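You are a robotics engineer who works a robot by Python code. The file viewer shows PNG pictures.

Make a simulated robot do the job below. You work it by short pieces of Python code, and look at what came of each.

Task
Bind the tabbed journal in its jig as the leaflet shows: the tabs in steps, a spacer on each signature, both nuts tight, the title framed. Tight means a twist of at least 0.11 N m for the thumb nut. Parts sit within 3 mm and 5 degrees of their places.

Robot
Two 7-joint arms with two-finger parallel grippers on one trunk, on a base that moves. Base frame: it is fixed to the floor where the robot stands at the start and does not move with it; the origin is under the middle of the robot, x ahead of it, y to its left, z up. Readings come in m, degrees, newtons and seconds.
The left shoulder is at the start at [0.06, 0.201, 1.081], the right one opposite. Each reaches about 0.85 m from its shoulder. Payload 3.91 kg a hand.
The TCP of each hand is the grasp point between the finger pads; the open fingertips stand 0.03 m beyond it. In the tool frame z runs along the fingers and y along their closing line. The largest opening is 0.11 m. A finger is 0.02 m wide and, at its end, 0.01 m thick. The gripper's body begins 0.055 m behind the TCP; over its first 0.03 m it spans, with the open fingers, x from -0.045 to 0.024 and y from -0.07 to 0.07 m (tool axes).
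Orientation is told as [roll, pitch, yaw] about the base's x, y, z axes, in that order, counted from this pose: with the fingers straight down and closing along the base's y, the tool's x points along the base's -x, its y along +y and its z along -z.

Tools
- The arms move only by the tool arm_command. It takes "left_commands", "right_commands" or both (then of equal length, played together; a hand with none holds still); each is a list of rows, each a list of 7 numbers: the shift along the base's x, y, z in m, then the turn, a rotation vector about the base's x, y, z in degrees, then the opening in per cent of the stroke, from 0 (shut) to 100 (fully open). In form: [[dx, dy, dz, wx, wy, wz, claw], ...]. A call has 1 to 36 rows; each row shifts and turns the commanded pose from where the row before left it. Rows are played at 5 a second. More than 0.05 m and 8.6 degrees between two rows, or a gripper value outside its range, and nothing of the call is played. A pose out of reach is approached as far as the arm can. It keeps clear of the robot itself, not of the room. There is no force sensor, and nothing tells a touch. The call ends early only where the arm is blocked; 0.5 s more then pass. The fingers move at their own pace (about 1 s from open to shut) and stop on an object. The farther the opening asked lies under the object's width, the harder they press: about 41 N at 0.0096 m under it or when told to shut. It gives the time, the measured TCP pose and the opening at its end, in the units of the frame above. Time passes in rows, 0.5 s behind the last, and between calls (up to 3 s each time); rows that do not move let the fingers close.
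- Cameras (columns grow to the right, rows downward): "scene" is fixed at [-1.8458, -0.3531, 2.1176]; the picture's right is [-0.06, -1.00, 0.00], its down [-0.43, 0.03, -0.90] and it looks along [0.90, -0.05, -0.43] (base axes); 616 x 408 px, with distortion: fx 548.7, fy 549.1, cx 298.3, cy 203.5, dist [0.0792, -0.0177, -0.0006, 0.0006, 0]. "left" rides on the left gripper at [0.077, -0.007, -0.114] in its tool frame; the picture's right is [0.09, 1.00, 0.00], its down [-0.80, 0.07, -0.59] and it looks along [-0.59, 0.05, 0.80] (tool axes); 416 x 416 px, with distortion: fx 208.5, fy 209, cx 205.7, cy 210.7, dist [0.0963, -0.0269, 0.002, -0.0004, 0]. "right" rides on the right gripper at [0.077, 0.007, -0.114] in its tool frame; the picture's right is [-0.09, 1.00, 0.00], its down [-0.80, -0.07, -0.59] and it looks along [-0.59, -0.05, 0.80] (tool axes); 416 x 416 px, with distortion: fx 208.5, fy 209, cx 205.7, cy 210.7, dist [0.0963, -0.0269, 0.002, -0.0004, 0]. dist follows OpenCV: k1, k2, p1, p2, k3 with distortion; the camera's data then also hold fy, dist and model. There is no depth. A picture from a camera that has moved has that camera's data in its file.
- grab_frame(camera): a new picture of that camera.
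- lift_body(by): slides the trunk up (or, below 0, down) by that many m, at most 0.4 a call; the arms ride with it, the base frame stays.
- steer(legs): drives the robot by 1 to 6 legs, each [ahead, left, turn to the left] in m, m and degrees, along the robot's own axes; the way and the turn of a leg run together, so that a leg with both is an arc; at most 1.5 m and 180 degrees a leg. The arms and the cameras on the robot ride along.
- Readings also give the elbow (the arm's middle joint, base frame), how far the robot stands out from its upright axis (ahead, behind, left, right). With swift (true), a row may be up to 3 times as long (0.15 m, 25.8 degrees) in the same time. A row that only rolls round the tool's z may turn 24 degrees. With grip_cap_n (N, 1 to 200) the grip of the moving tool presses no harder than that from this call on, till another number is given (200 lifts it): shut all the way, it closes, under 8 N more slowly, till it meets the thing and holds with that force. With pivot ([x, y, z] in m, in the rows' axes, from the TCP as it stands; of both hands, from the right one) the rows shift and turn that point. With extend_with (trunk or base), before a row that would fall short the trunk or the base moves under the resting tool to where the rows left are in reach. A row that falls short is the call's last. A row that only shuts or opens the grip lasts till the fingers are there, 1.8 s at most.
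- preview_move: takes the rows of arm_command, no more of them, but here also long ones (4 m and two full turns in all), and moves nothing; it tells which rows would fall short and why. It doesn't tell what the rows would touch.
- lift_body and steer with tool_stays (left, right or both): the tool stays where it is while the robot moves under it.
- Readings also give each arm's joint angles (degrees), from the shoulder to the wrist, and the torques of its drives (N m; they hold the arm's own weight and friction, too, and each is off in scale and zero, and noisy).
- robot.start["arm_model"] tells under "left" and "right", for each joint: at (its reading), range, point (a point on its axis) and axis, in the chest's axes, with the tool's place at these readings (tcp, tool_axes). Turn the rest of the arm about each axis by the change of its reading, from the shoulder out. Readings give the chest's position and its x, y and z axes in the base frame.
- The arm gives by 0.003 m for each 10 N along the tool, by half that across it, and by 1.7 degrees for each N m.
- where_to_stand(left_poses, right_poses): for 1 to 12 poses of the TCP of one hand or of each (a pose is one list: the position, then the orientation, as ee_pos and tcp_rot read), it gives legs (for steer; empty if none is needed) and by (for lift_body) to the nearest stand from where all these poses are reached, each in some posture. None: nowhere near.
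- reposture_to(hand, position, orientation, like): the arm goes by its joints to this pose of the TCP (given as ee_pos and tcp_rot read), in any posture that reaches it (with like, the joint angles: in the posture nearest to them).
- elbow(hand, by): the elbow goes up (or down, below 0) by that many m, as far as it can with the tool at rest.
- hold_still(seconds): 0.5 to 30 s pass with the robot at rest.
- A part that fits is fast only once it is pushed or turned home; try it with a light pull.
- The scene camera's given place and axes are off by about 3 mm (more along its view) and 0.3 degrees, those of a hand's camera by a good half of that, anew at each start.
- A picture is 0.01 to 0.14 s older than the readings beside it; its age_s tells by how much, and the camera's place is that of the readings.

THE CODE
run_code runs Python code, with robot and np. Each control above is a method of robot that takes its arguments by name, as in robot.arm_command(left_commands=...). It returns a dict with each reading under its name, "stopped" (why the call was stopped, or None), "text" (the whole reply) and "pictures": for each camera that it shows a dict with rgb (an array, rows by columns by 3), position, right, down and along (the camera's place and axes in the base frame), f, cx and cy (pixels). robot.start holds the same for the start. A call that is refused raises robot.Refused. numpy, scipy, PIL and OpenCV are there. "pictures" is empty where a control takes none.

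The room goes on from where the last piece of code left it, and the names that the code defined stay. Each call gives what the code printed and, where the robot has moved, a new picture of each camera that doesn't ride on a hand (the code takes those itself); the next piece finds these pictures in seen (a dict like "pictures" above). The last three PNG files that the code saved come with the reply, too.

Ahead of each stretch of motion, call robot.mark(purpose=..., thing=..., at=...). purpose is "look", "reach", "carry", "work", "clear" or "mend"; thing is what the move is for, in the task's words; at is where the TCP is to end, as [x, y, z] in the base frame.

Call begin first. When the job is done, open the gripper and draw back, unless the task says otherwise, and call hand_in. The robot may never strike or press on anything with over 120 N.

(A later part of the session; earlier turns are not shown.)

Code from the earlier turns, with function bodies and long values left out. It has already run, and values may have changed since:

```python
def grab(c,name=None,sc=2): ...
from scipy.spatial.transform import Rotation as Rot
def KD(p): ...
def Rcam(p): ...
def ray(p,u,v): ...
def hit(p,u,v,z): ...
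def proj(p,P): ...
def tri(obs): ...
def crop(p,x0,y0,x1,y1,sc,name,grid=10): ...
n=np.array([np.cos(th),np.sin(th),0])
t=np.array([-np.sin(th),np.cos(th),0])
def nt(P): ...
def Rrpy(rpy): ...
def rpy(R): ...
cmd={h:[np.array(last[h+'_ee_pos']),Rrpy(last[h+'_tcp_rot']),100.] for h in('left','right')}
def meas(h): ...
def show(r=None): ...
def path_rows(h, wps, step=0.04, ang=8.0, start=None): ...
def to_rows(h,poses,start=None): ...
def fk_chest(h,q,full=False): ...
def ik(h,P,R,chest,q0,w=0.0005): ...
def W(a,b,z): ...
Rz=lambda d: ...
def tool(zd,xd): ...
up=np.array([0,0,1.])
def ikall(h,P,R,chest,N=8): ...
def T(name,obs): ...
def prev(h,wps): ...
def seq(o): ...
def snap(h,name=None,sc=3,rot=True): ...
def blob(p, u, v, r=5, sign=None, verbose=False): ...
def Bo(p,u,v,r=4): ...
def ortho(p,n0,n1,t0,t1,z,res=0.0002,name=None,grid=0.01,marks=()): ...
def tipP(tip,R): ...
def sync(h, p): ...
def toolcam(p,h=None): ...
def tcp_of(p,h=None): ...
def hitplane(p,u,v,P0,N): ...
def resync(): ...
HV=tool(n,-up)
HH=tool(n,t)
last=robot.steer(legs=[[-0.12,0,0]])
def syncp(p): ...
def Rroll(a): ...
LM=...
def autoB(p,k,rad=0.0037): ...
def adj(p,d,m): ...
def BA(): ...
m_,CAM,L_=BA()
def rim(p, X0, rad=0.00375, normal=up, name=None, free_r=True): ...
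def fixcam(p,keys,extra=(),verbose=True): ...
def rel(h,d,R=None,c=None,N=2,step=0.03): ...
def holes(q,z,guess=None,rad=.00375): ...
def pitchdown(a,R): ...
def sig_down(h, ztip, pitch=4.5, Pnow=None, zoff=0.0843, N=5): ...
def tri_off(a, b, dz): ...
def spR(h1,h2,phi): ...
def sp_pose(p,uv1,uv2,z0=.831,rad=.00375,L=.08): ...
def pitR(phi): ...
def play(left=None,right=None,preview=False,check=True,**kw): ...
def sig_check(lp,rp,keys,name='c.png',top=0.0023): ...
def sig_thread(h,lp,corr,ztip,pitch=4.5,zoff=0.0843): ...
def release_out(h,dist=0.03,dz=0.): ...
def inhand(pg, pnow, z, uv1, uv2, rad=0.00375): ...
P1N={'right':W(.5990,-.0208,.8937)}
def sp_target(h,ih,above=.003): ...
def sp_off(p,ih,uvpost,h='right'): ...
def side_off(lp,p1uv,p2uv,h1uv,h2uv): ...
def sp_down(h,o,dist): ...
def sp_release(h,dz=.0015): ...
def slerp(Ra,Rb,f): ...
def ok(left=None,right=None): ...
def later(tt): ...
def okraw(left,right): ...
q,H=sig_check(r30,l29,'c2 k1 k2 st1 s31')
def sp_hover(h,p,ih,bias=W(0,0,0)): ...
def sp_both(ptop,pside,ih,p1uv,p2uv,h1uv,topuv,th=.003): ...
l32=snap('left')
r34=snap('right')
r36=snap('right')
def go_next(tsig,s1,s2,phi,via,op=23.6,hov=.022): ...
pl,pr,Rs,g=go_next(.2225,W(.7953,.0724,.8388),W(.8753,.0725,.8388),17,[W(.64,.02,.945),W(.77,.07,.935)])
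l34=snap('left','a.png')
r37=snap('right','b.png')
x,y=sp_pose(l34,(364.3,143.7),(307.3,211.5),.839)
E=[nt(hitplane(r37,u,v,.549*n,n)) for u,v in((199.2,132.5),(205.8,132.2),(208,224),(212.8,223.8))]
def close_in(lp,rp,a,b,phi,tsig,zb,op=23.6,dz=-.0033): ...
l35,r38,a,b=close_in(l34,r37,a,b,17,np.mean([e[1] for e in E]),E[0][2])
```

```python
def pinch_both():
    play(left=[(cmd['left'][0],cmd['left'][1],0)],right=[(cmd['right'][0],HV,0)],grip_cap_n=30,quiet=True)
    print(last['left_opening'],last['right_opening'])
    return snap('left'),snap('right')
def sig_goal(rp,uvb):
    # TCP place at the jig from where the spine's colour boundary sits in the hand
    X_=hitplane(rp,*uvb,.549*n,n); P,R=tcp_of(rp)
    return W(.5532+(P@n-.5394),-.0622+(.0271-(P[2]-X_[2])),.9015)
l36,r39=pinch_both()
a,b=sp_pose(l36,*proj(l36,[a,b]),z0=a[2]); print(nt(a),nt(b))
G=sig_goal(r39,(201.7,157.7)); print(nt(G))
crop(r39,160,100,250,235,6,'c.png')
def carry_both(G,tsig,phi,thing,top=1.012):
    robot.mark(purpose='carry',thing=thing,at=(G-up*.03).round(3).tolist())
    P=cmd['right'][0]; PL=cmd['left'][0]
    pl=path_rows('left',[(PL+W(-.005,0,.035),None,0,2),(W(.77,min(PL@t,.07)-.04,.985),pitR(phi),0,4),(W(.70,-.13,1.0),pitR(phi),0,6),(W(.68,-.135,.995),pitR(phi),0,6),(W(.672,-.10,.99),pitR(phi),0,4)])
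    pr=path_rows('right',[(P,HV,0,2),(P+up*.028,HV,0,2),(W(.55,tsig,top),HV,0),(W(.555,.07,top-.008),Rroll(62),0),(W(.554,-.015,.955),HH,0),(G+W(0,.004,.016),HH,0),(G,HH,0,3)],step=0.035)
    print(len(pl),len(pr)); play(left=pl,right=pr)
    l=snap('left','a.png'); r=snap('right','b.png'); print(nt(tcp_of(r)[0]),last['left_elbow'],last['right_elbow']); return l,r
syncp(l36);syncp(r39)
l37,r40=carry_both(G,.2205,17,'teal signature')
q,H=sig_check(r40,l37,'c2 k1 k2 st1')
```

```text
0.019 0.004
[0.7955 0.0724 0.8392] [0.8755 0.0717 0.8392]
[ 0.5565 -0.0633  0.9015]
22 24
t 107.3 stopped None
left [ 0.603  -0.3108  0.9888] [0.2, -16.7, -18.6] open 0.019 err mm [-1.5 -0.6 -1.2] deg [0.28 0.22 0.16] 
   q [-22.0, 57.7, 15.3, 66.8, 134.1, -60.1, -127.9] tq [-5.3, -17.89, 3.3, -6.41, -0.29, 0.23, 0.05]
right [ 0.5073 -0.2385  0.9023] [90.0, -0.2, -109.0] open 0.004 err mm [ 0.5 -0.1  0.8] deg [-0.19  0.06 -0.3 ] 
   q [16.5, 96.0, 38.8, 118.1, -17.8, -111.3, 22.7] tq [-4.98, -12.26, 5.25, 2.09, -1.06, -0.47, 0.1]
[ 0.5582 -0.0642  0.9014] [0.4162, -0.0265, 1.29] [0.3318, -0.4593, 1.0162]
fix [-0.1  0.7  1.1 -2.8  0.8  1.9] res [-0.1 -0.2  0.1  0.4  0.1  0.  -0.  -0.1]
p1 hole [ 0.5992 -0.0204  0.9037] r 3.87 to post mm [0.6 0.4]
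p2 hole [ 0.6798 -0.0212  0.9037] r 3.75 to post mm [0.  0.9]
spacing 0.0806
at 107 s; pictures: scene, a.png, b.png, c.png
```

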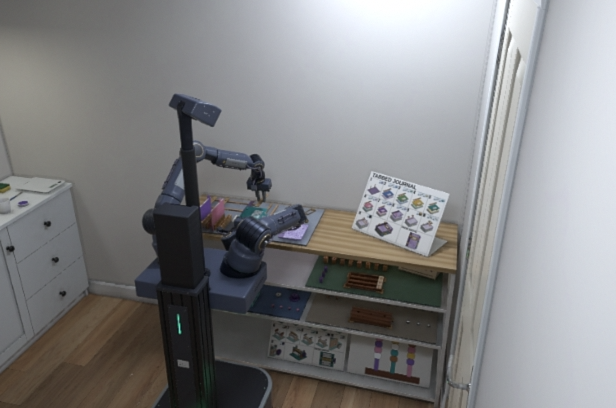

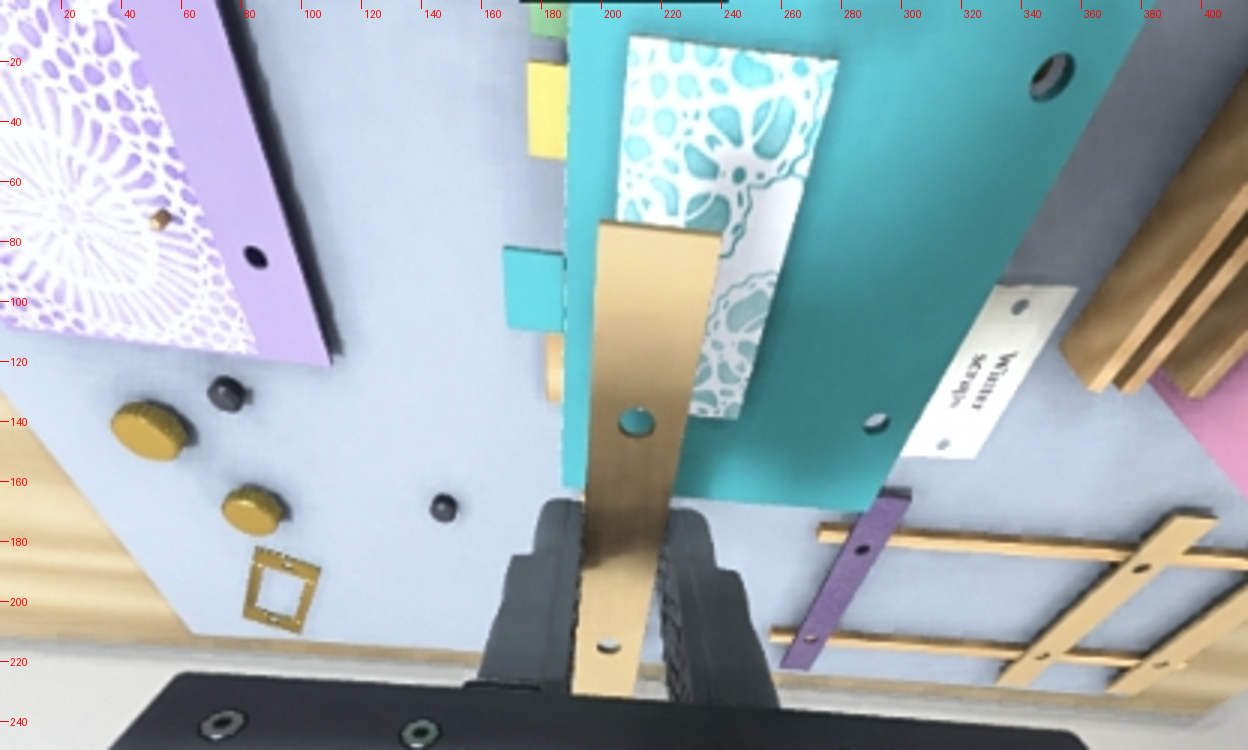

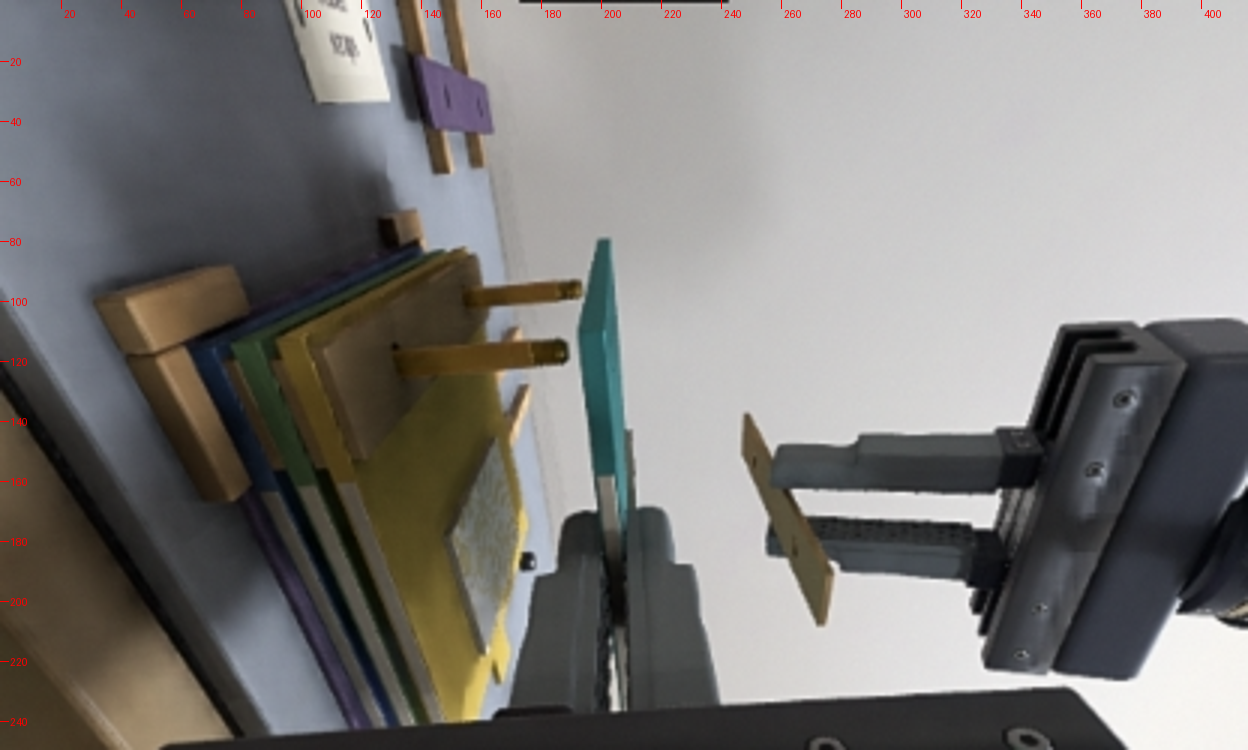

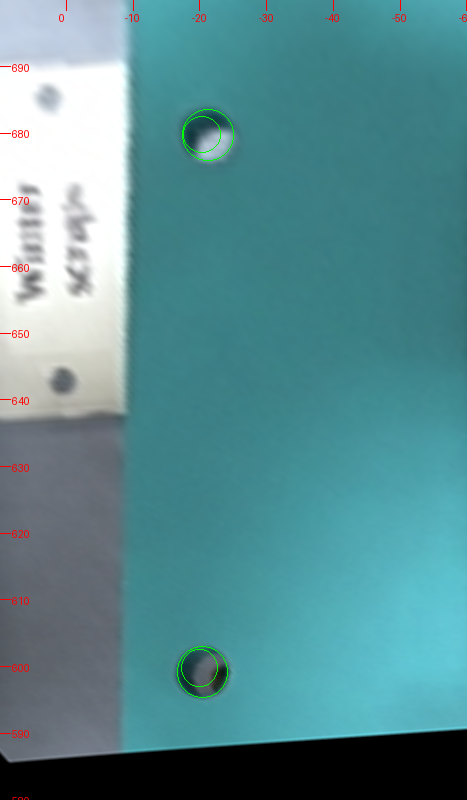

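```python
play(right=sig_thread('right',r40,W(.0006,.0010,0),0.870))
r41=snap('right','a.png'); print(nt(tcp_of(r41)[0]))
```

```text
t 109.2 stopped None
left [ 0.6022 -0.3095  0.9899] [0.3, -16.9, -18.7] open 0.019 err mm [-2.3  0.7 -0.1] deg [0.3  0.   0.09] 
   q [-22.1, 57.5, 15.3, 66.9, 134.1, -60.1, -127.8] tq [-5.19, -18.17, 2.89, -5.87, -0.25, 0.16, 0.1]
right [ 0.5088 -0.2386  0.8715] [85.3, -0.1, -108.6] open 0.004 err mm [ 0.9 -0.9 -1. ] deg [-0.03  0.22  0.1 ] 
   q [17.9, 97.9, 38.1, 116.4, -15.7, -108.0, 23.9] tq [-5.03, -11.92, 5.17, 2.43, -1.14, -0.59, 0.07]
[ 0.5563 -0.0632  0.8705]
at 109 s; pictures: scene, a.png
```

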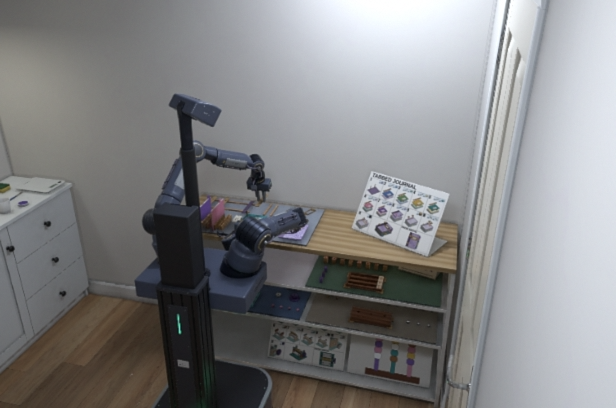

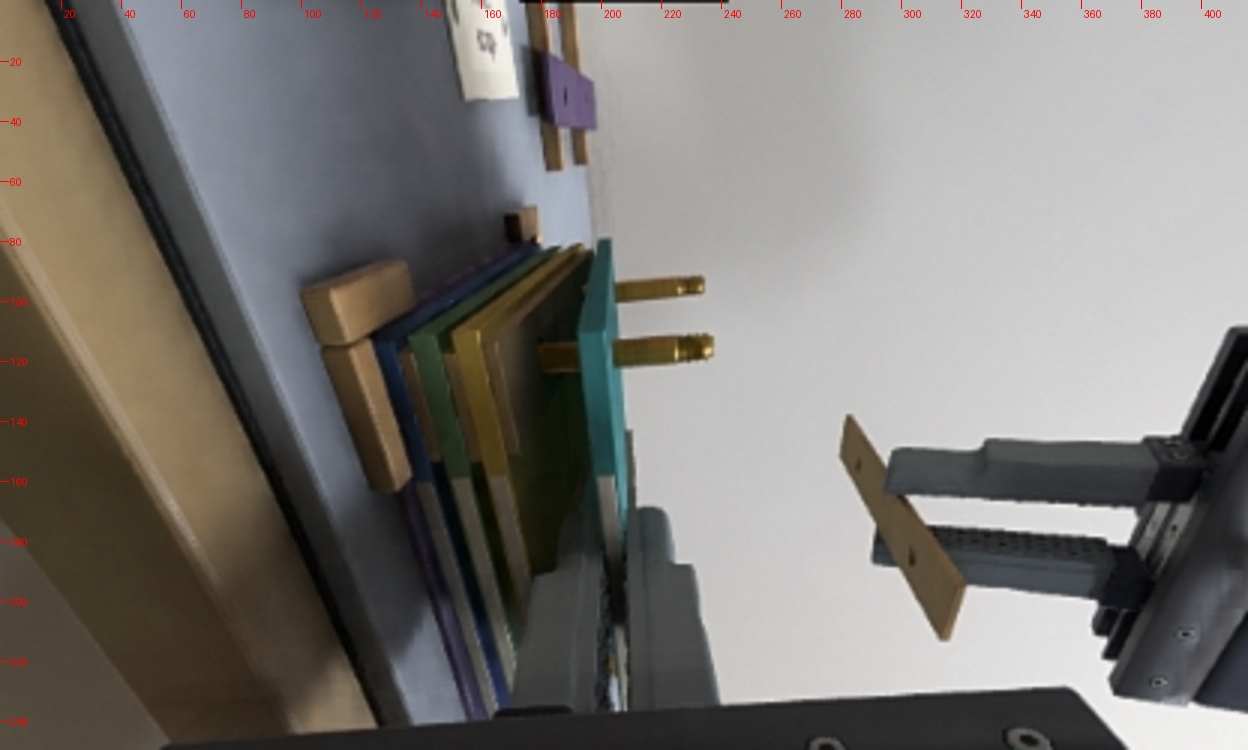

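```python
robot.mark(purpose='clear',thing='teal signature',at=W(.527,-.063,.873).round(3).tolist())
play(right=release_out('right',dz=.001),quiet=True)
r42=snap('right','c.png'); l38=snap('left')
ih=inhand(l36,l38,a[2],(211.7,140.3),(202.5,215))
def side_pred(ltop,rside,ih):
    Pl_,Rl_=tcp_of(ltop); uv=proj(rside,[Pl_+Rl_@x-up*.003 for x in ih]); print('pred',uv); u0,v0=uv.mean(0).astype(int)
    crop(rside,u0-35,v0-45,u0+35,v0+45,10,'b.png',5); return uv
side_pred(l38,r42,ih)
```

```text
in hand [array([0.0357, 0.0004, 0.0159]), array([-0.0417,  0.0003,  0.0399])] 0.0811
pred [[295.2694 169.737 ]
 [280.157  144.7512]]
at 112 s; pictures: scene, c.png, b.png
```

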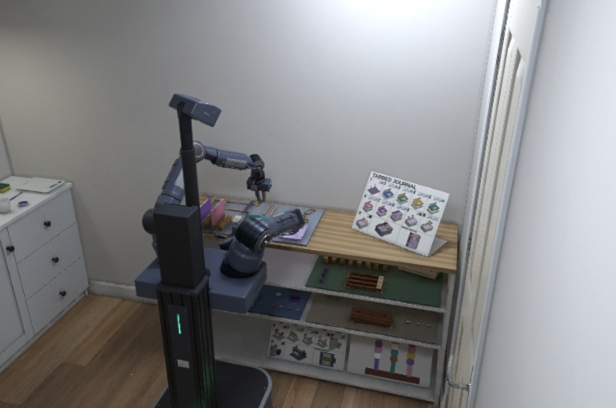

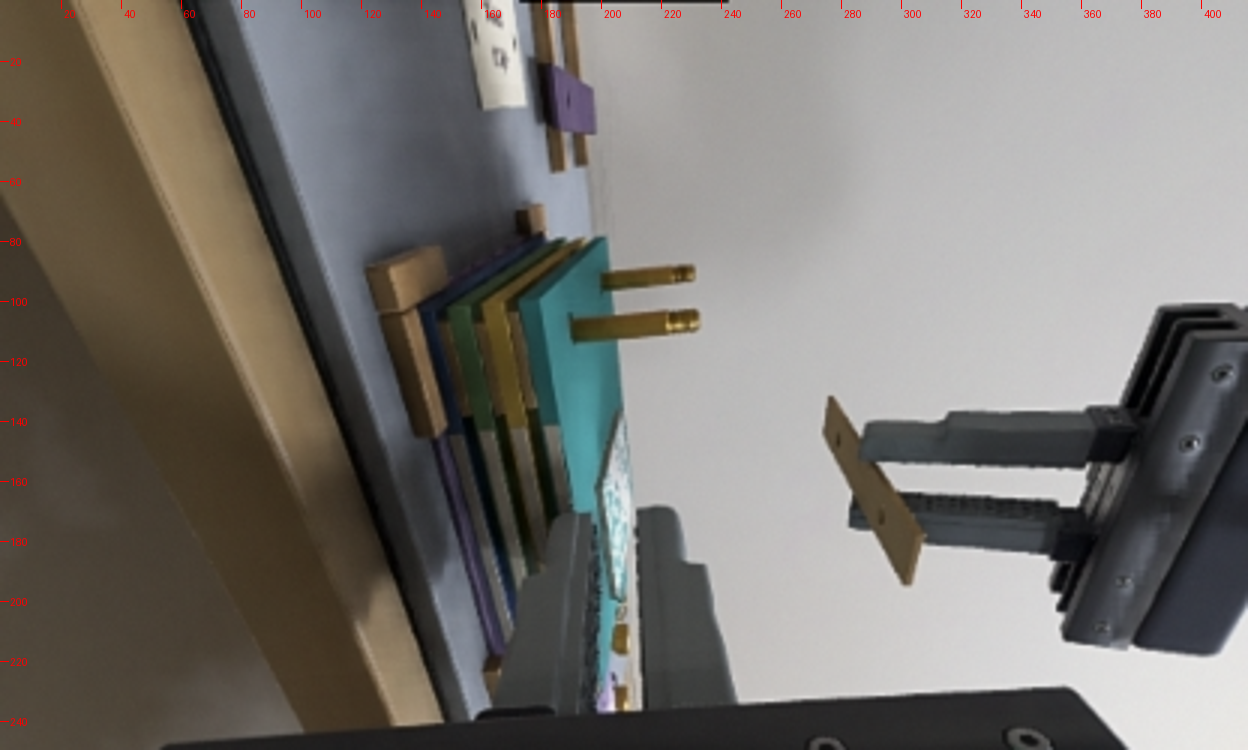

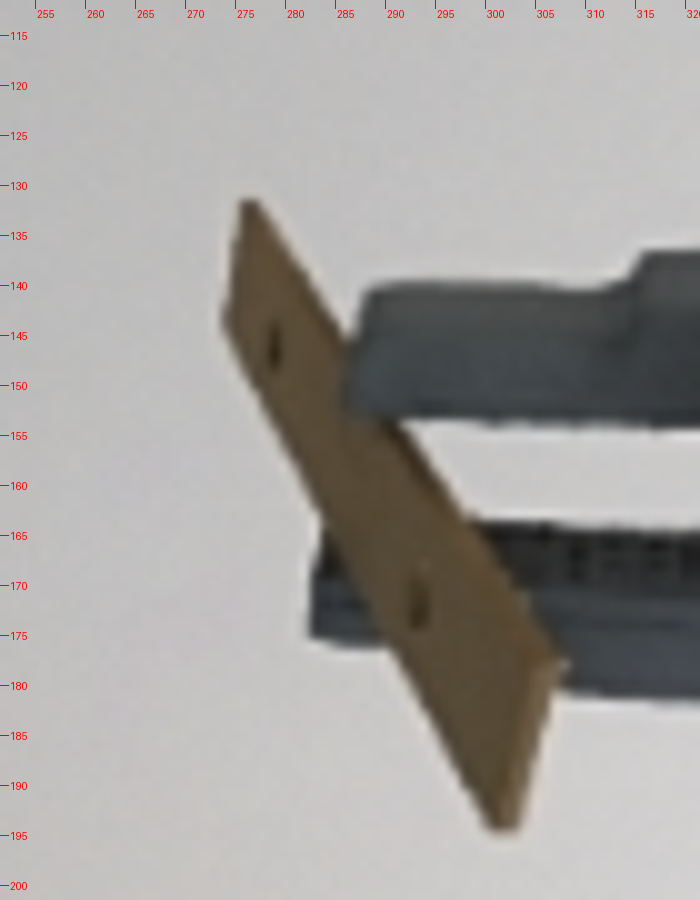

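```python
P1N['left']=W(.5992,-.0184,.8950)
Pt,Rt=sp_hover('left',l38,ih)
l39=snap('left'); r43=snap('right')
crop(r43,195,65,285,135,11,'b.png',5);crop(l39,198,125,226,153,24,'a.png',5)
print(nt(tcp_of(l39)[0]-Pt),Rot.from_matrix(tcp_of(l39)[1]@Rt.T).as_rotvec(degrees=True))
```

```text
target [ 0.6286 -0.0189  0.9262] [  0.     -17.2396 -18.7898]
t 113.7 stopped None
left [ 0.589  -0.219   0.9249] [0.2, -17.4, -18.7] open 0.019 err mm [-0.4  0.4 -1.3] deg [ 0.13 -0.21  0.15] 
   q [-15.3, 50.2, 10.1, 90.1, 127.9, -42.7, -121.5] tq [-4.94, -16.0, 3.17, -4.88, -0.22, 0.15, 0.08]
right [ 0.4799 -0.2275  0.8752] [85.5, 0.2, -108.7] open 0.0094 err mm [0.3 0.6 0.9] deg [ 0.19 -0.06  0.  ] 
   q [16.9, 99.8, 36.9, 120.4, -17.2, -114.1, 23.3] tq [-4.62, -11.08, 4.83, 2.61, -0.93, -0.45, 0.1]
[ 0.001   0.0015 -0.0001] [ 0.1024 -0.2625  0.3174]
at 114 s; pictures: scene, b.png, a.png
```

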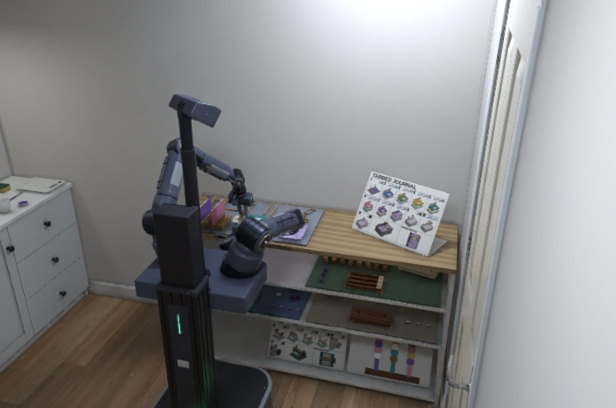

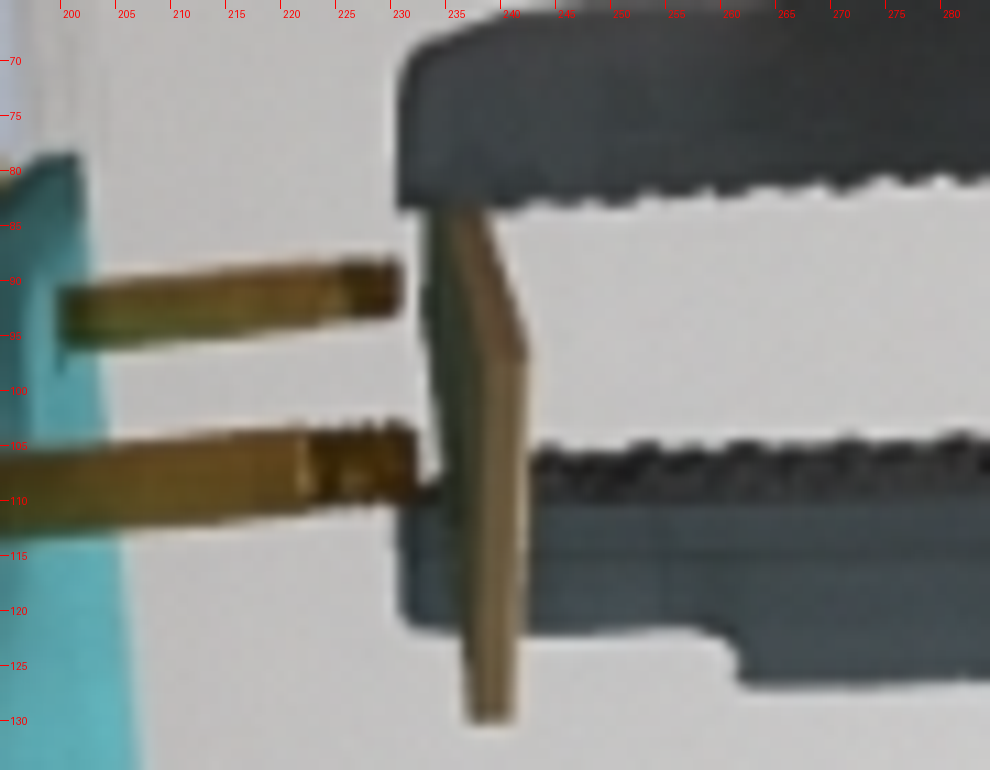

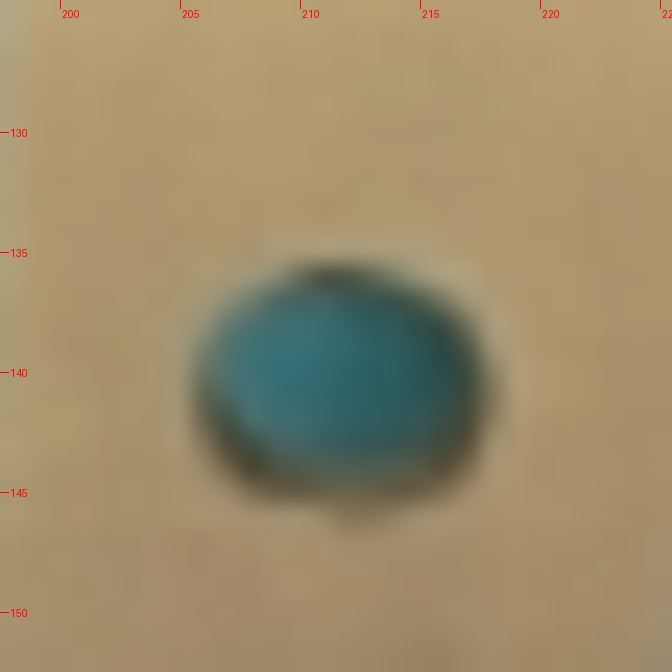

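```python
def sp_corner(ptop,pside,ih,p1uv,p2uv,cl,cr,rear_uv):
    qs=fixcam(pside,'',[('p1',p1uv),('p2',p2uv)],verbose=False)
    P,R=tcp_of(ptop); h1=P+R@ih[0]; off=np.zeros(3)
    for it in range(3):
        n0=LM['p1']-.035*n-off*[1,1,0]
        A,B_=hitplane(qs,*cl,n0,n),hitplane(qs,*cr,n0,n); d=LM['p1']-(A+B_)/2
        pp=hit(ptop,*rear_uv,h1[2]+d[2])-.0022*n; off=pp-h1
    print('width',np.linalg.norm(A-B_).round(4),'side (t, top z) mm',(nt(d)*1000).round(1)[1:],'top (n,t) mm',(nt(off)*1000).round(1)[:2]); return off,d
ihp=[np.array([0.0388,0.0003,0.0203]),None]
sp_corner(l32,r34,ihp,(244.5,105.1),(239.4,89.8),(253.7,97.7),(251.2,131.2),(212.3,133))
o,d=sp_corner(l39,r43,ih,(232.7,106.6),(231.3,90.7),(242.6,96.5),(241.2,130.4),(211.3,136.3))
```

```text
width 0.0202 side (t, top z) mm [-0.1 -3.4] top (n,t) mm [0.2 0.4]
width 0.0202 side (t, top z) mm [-1.3 -5. ] top (n,t) mm [-1.2 -0.3]
at 114 s; pictures: none, as the robot has not moved
```

```python
play(left=rel('left',W(-.0009,-.0008,-.001)),quiet=True)
l40=snap('left'); r44=snap('right')
crop(r44,195,65,285,135,11,'b.png',5);crop(l40,198,125,226,153,24,'a.png',5)
print(nt(tcp_of(l40)[0]-tcp_of(l39)[0]))
```

```text
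[-0.0009 -0.0006 -0.0001]
at 114 s; pictures: scene, b.png, a.png
```

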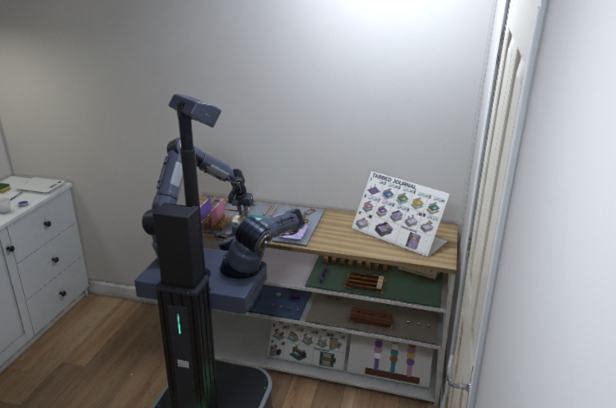

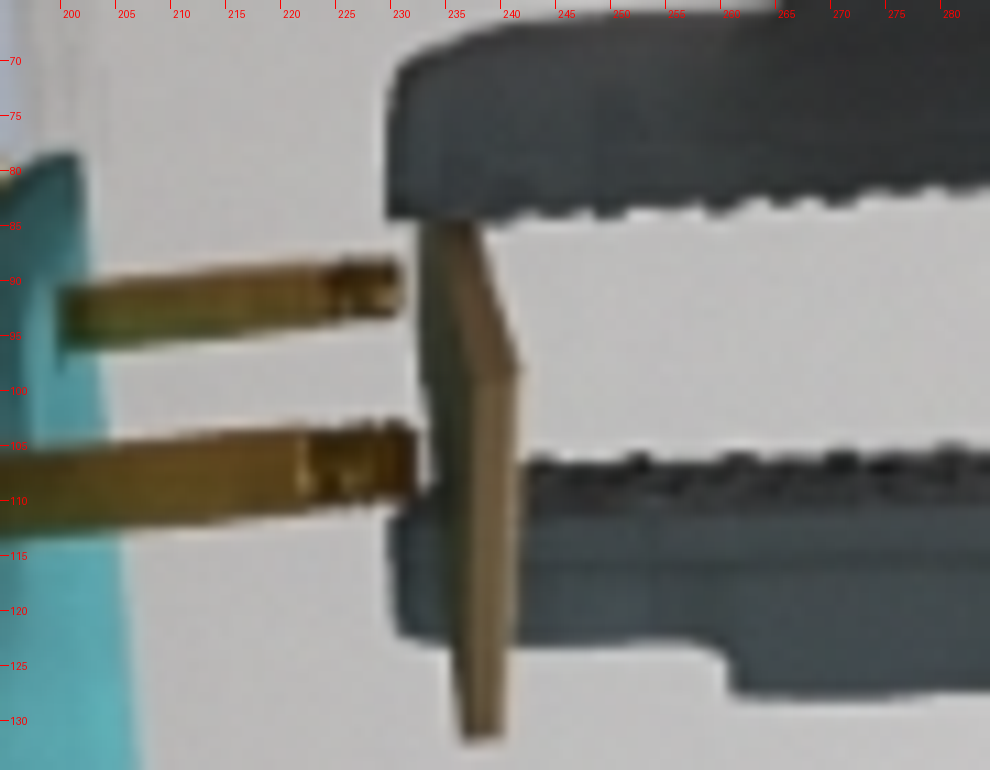

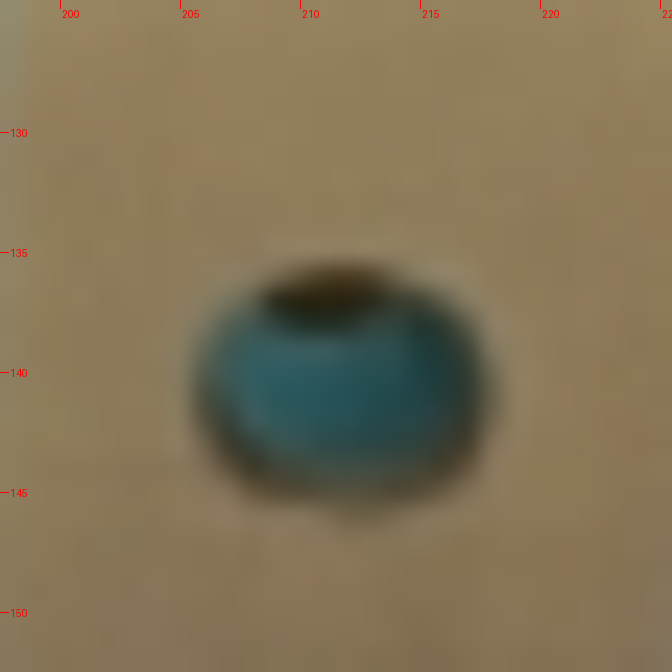

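```python
o,d=sp_corner(l40,r44,ih,(232.7,106.6),(231.3,90.7),(241.7,98),(240.3,132),(211.0,138.3))
play(left=sp_down('left',W(np.clip(o@n,-.0006,.0006),-.0005,0),.0310))
l41=snap('left','a.png'); r45=snap('right','b.png')
```

```text
width 0.0204 side (t, top z) mm [-0.6 -4.4] top (n,t) mm [-0.2 -0.4]
t 116.3 stopped None
left [ 0.5864 -0.2196  0.8922] [0.2, -17.4, -18.7] open 0.019 err mm [-1.5  0.7 -2. ] deg [ 0.13 -0.21  0.15] 
   q [-15.4, 53.5, 8.4, 90.9, 124.8, -39.0, -118.0] tq [-5.28, -16.26, 3.43, -4.76, -0.22, 0.05, 0.09]
right [ 0.4798 -0.2275  0.8753] [85.5, 0.2, -108.7] open 0.0094 err mm [0.2 0.6 1. ] deg [ 0.19 -0.06  0.  ] 
   q [16.9, 99.7, 36.9, 120.4, -17.2, -114.1, 23.3] tq [-4.63, -11.16, 4.73, 2.56, -0.94, -0.46, 0.11]
at 116 s; pictures: scene, a.png, b.png
```

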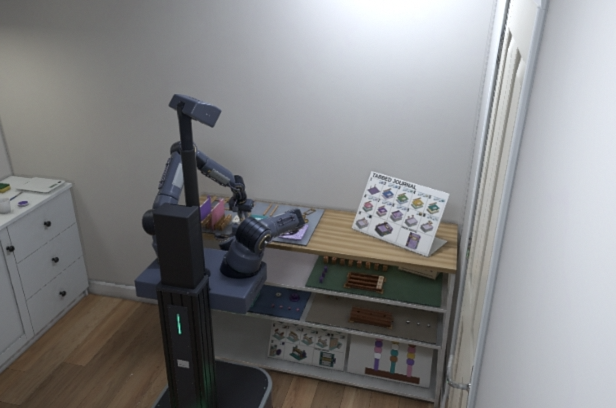

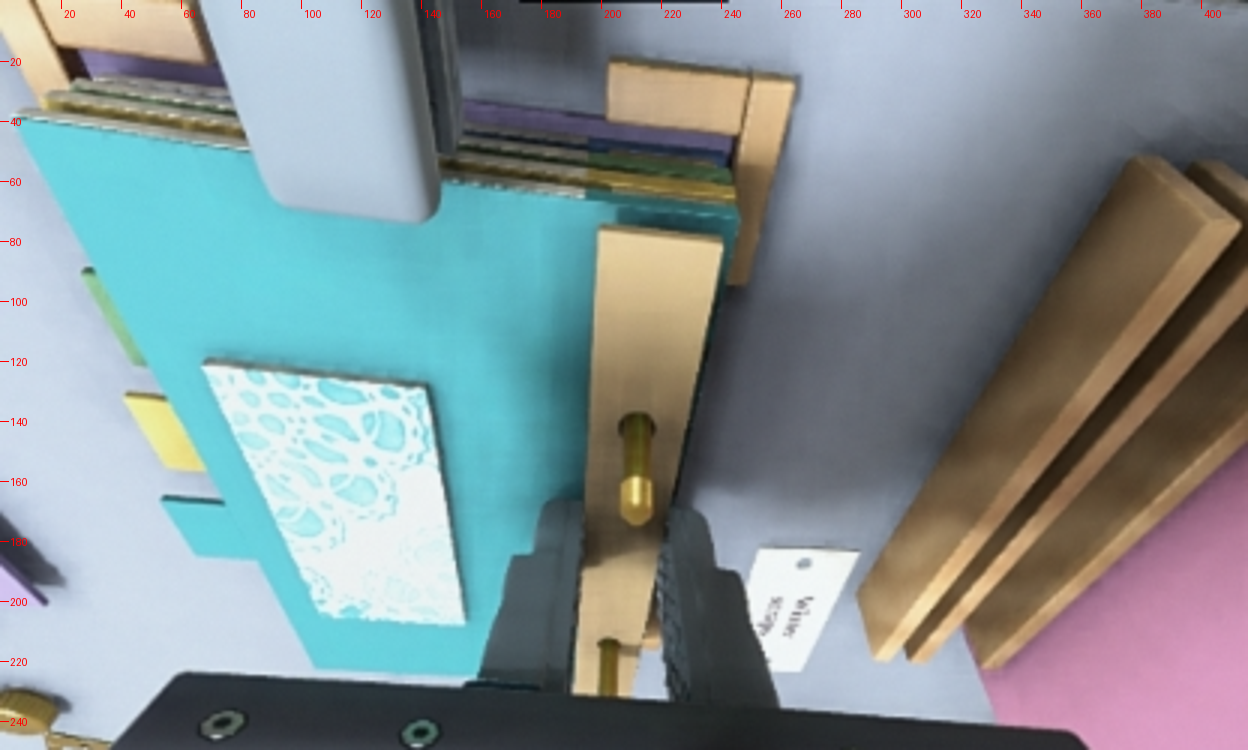

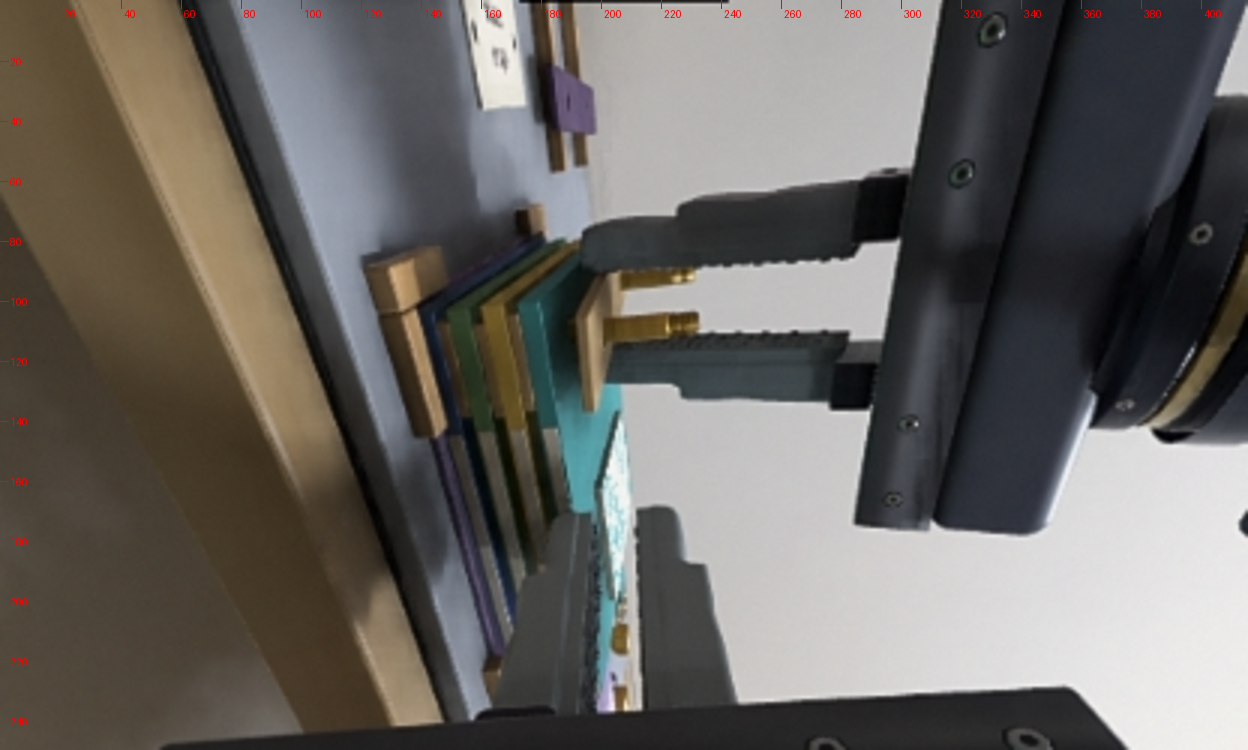

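```python
sp_release('left',dz=.0003)
r46=snap('right'); crop(r46,130,60,270,190,7,'c.png',10)
pl,pr,Rs,g=go_next(.114,W(.7948,.252,.8395),W(.8748,.252,.8395),18,[W(.64,.02,.95),W(.79,.06,.95),W(.805,.235,.93)])
robot.mark(purpose='reach',thing='pink signature and spacer',at=W(.541,.114,.882).round(3).tolist())
play(left=pl,right=pr)
l42=snap('left','a.png'); r47=snap('right','b.png')
print(nt(tcp_of(l42)[0]),nt(tcp_of(r47)[0]),last['left_elbow'],last['right_elbow'])
```

```text
t 122.4 stopped None
left [ 0.8537 -0.0228  0.8831] [0.0, -18.0, -19.0] open 0.0258 err mm [-0.7  0.4 -1.9] deg [ 0.   0.  -0.3] 
   q [20.5, 73.5, 41.9, 36.6, 116.2, -62.5, -172.1] tq [-7.02, -21.94, 3.65, -3.28, -0.12, 0.36, 0.1]
right [ 0.523  -0.0559  0.8872] [-62.6, -89.8, 43.8] open 0.022 err mm [1.8 1.2 0.2] deg [-0.14  0.14 -0.1 ] 
   q [-6.7, 118.3, 55.5, 93.6, -20.7, -114.6, -79.2] tq [-4.0, -12.91, 5.28, 2.56, -0.97, -0.15, 0.09]
[0.8173 0.253  0.884 ] [0.512  0.1134 0.8858] [0.5142, 0.1339, 1.13] [0.3596, -0.2921, 0.9405]
at 122 s; pictures: scene, c.png, a.png, b.png
```

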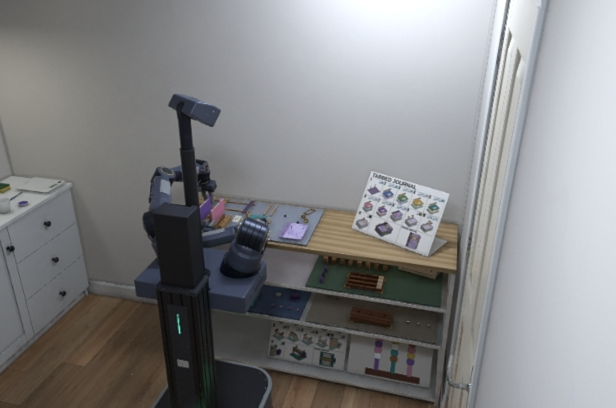

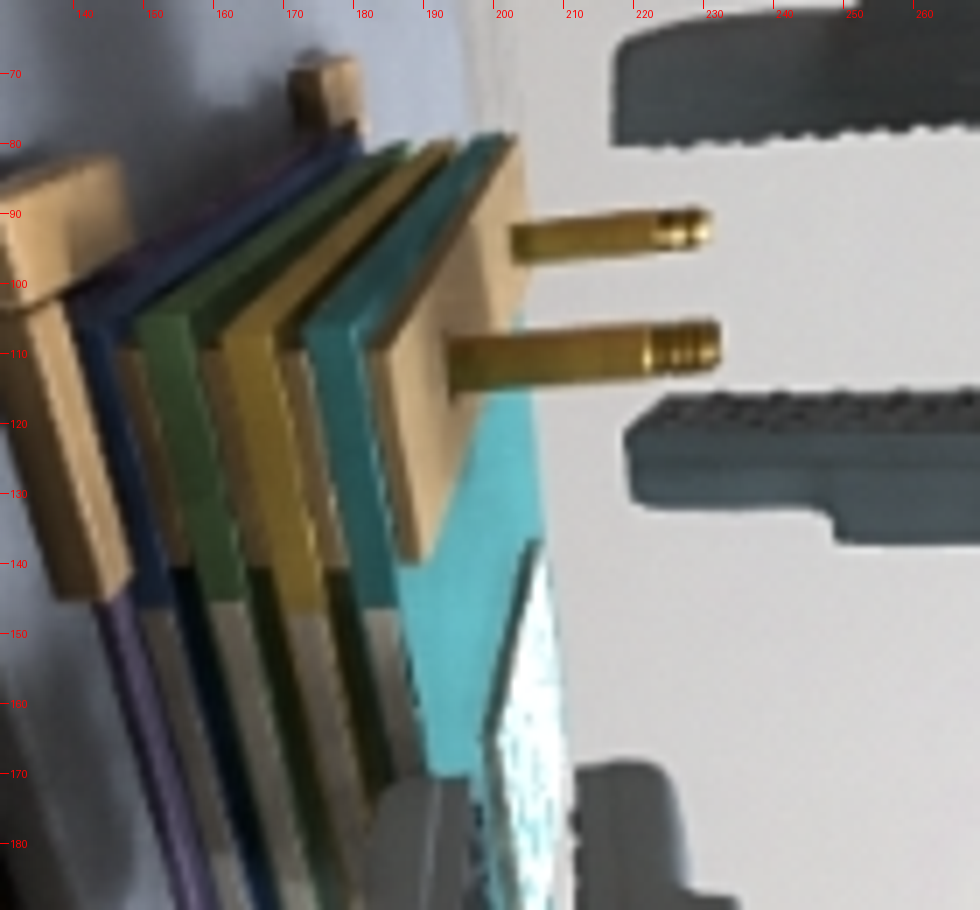

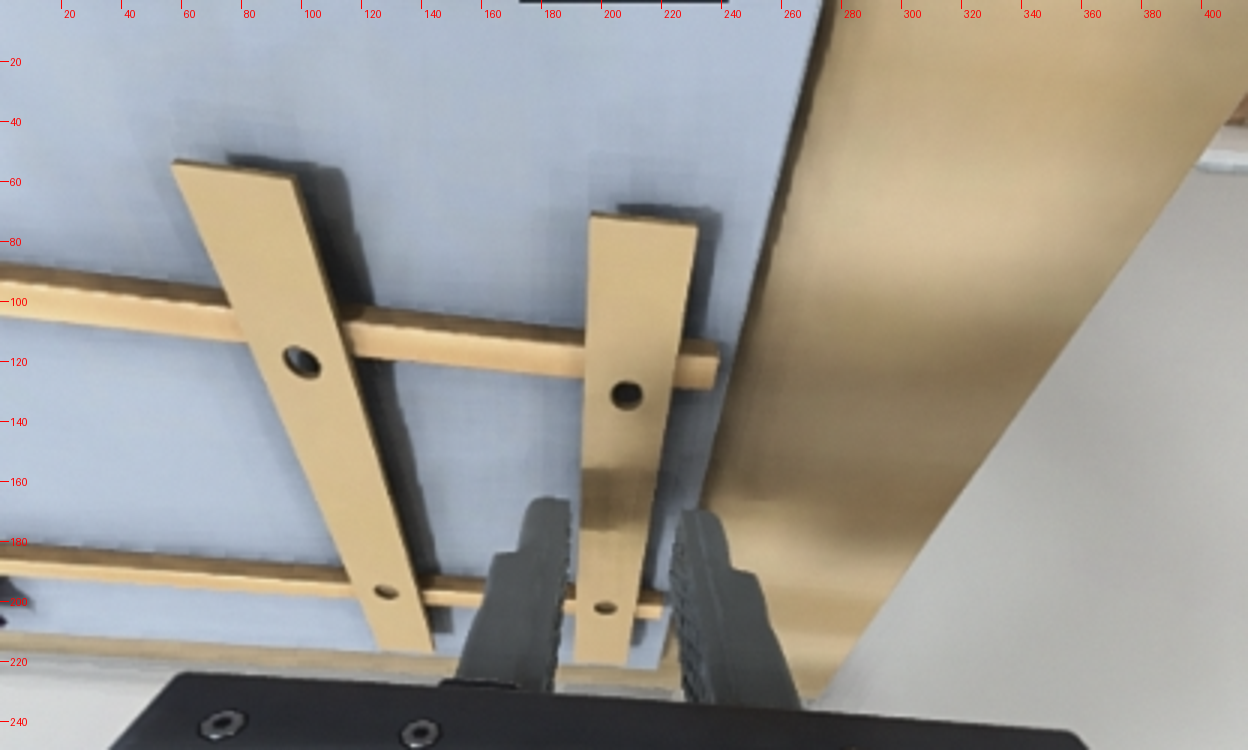

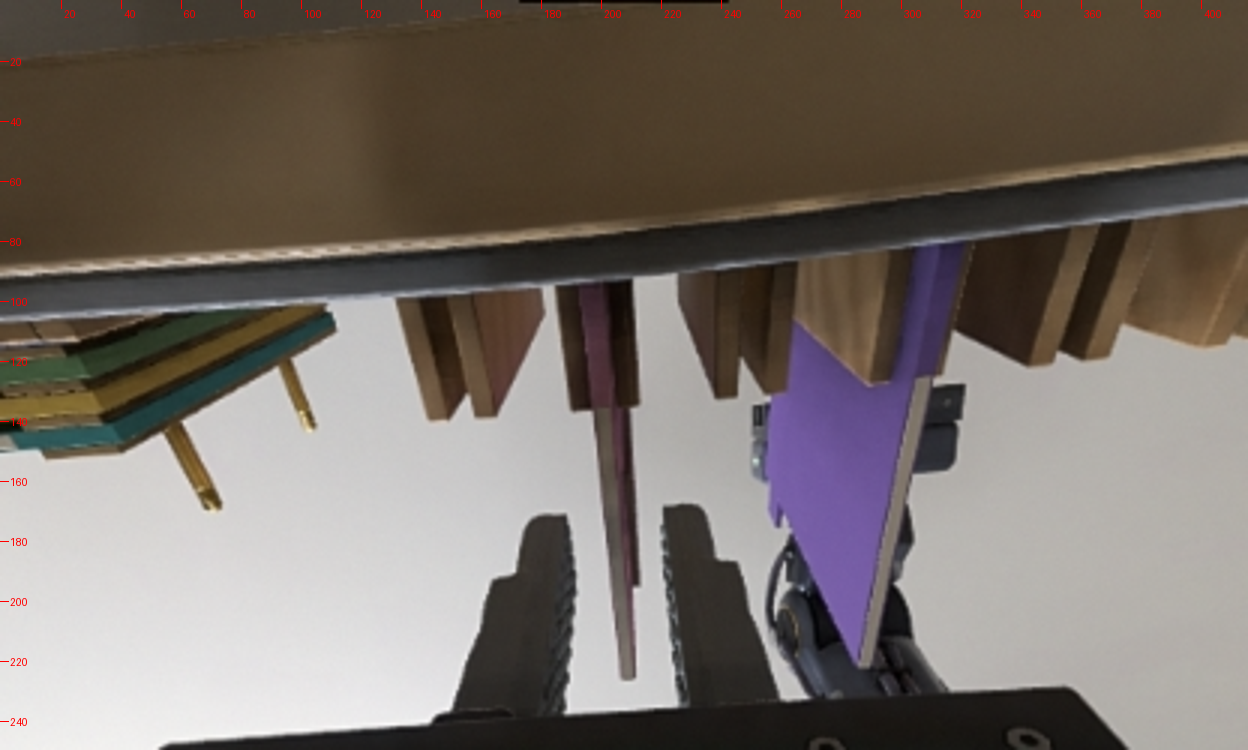

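```python
a,b=sp_pose(l42,(208.3,131),(201.3,202),.839); print(nt(a),nt(b))
S2=sp_pose(l42,(100,120),(128.3,196.8),.839); print('s2',[nt(x) for x in S2])
E=[nt(hitplane(r47,u,v,.549*n,n)) for u,v in((197.3,135.5),(204,135.3),(206.5,226),(211.3,225.8))]; print(E)
l43,r48,a,b=close_in(l42,r47,a,b,18,np.mean([e[1] for e in E]),E[0][2],dz=-.004)
```

```text
[0.7956 0.2518 0.8387] [0.8756 0.2518 0.8387]
s2 [array([0.7959, 0.1796, 0.8382]), array([0.8759, 0.1797, 0.8382])]
[array([0.549 , 0.1102, 0.8536]), array([0.549 , 0.1149, 0.8539]), array([0.549 , 0.1098, 0.9377]), array([0.549 , 0.1143, 0.9378])]
t 125.4 stopped None
left [ 0.8607 -0.027   0.8618] [-0.4, -18.0, -18.4] open 0.0258 err mm [-0.8 -1.2 -1.5] deg [-0.36  0.12  0.18] 
   q [22.5, 80.7, 59.9, 31.9, 98.4, -66.9, -172.0] tq [-6.55, -22.23, 3.96, -1.42, -0.1, 0.23, 0.16]
right [ 0.5511 -0.0663  0.8824] [-66.2, -89.6, 47.4] open 0.022 err mm [2.2 1.  1.1] deg [-0.29  0.27 -0.1 ] 
   q [-8.6, 112.8, 51.4, 90.5, -12.8, -111.3, -72.4] tq [-4.66, -14.04, 5.81, 1.91, -0.9, -0.43, 0.04]
[0.8232 0.2499 0.864 ] [0.8243 0.2518 0.8633] [0.5417 0.1132 0.8816]
[0.794  0.2509 0.8407] [0.874  0.2509 0.8407]
at 125 s; pictures: scene, a.png, b.png
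```

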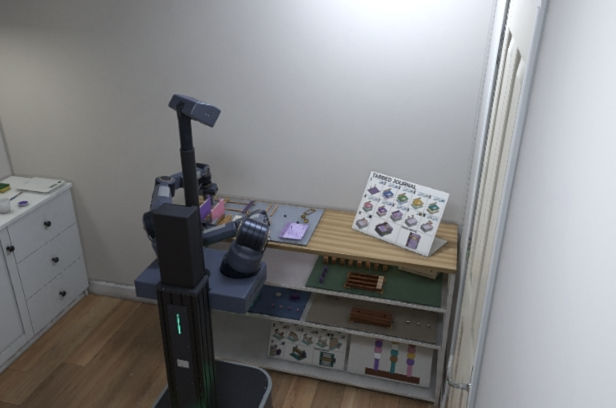

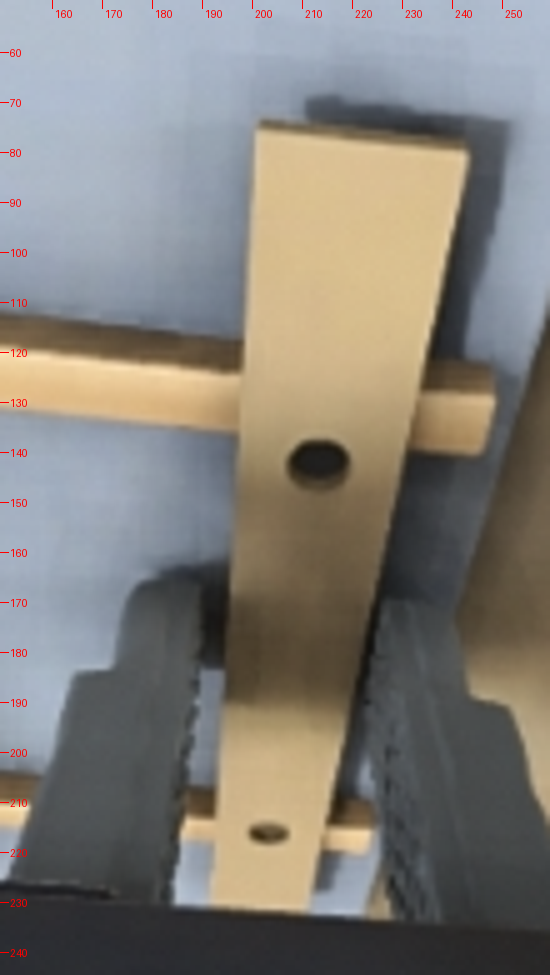

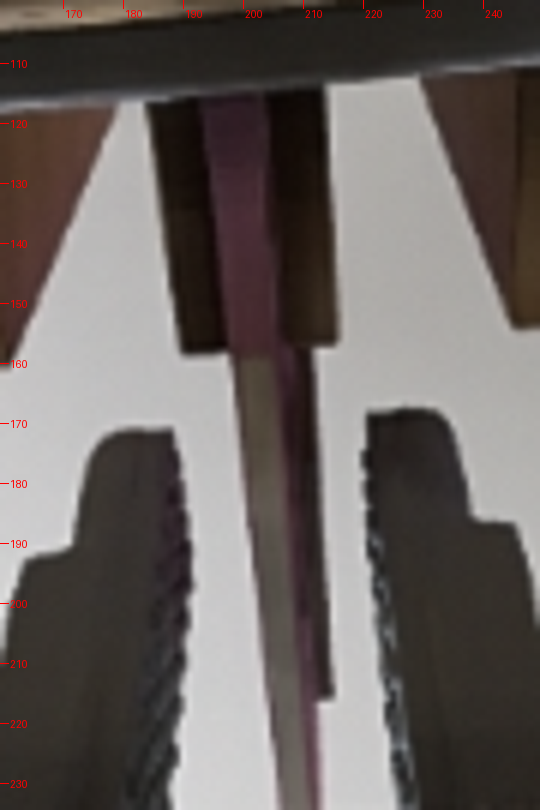

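```python
l44,r49=pinch_both()
a,b=sp_pose(l44,*proj(l44,[a,b]),z0=a[2]); print(nt(a),nt(b))
G=sig_goal(r49,(201.3,158.5))+W(.0005,.0005,0); print(nt(G))
syncp(l44);syncp(r49)
def carry_both2(G,tsig,phi,thing,wait=8):
    robot.mark(purpose='carry',thing=thing,at=(G-up*.02).round(3).tolist())
    P=cmd['right'][0]; PL=cmd['left'][0]
    pl=path_rows('left',[(PL+W(-.005,0,.035),None,0,2),(W(.80,PL@t-.05,.96),pitR(phi),0,2),(W(.76,.0,.99),pitR(phi),0,4),(W(.70,-.13,1.0),pitR(phi),0,4),(W(.68,-.135,.995),pitR(phi),0,8),(W(.672,-.10,.99),pitR(phi),0,4)],step=.045)
    pr=path_rows('right',[(P,HV,0,wait),(P+up*.028,HV,0,2),(W(.548,tsig-.002,.945),HV,0),(W(.555,tsig*.35,.955),Rroll(50),0),(W(.554,-.035,.935),HH,0),(G+W(0,.003,.014),HH,0),(G,HH,0,3)],step=0.035)
    print(len(pl),len(pr)); play(left=pl,right=pr)
    l=snap('left','a.png'); r=snap('right','b.png'); print(nt(tcp_of(r)[0]),last['left_elbow'],last['right_elbow']); return l,r
l45,r50=carry_both2(G,.1125,18,'pink signature')
q,H=sig_check(r50,l45,'c2 k1 k2 st1',top=.003)
```

```text
0.0188 0.0038
[0.7944 0.2522 0.8408] [0.8744 0.2524 0.8408]
[ 0.557  -0.0624  0.9015]
25 28
t 133.9 stopped None
left [ 0.6034 -0.3122  0.9868] [-0.2, -17.8, -18.8] open 0.0188 err mm [-1.1 -2.  -3.2] deg [-0.12  0.25 -0.16] 
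   q [-2.6, 71.0, 60.2, 67.7, 94.6, -81.0, -116.8] tq [-5.66, -19.45, 6.53, -2.5, -0.34, 0.03, 0.06]
right [ 0.5056 -0.2366  0.9026] [89.7, 0.1, -108.7] open 0.0042 err mm [-2.   1.1  1.1] deg [0.19 0.25 0.  ] 
   q [30.4, 109.0, 49.8, 118.9, -33.4, -102.3, 2.7] tq [-4.97, -9.74, 5.04, 3.03, -1.28, 0.04, 0.15]
[ 0.5553 -0.0617  0.9014] [0.4913, 0.0191, 1.186] [0.2757, -0.4776, 0.9198]
fix [-0.7  0.5  1.9 -2.5  0.2  2.6] res [-0.2 -0.2  0.1  0.4  0.1  0.1  0.1 -0.1]
p1 hole [ 0.5979 -0.0193  0.9044] r 3.81 to post mm [ 2.  -0.7]
p2 hole [ 0.6779 -0.0196  0.9044] r 3.73 to post mm [ 1.9 -0.6]
spacing 0.0801
at 134 s; pictures: scene, a.png, b.png, c.png
```

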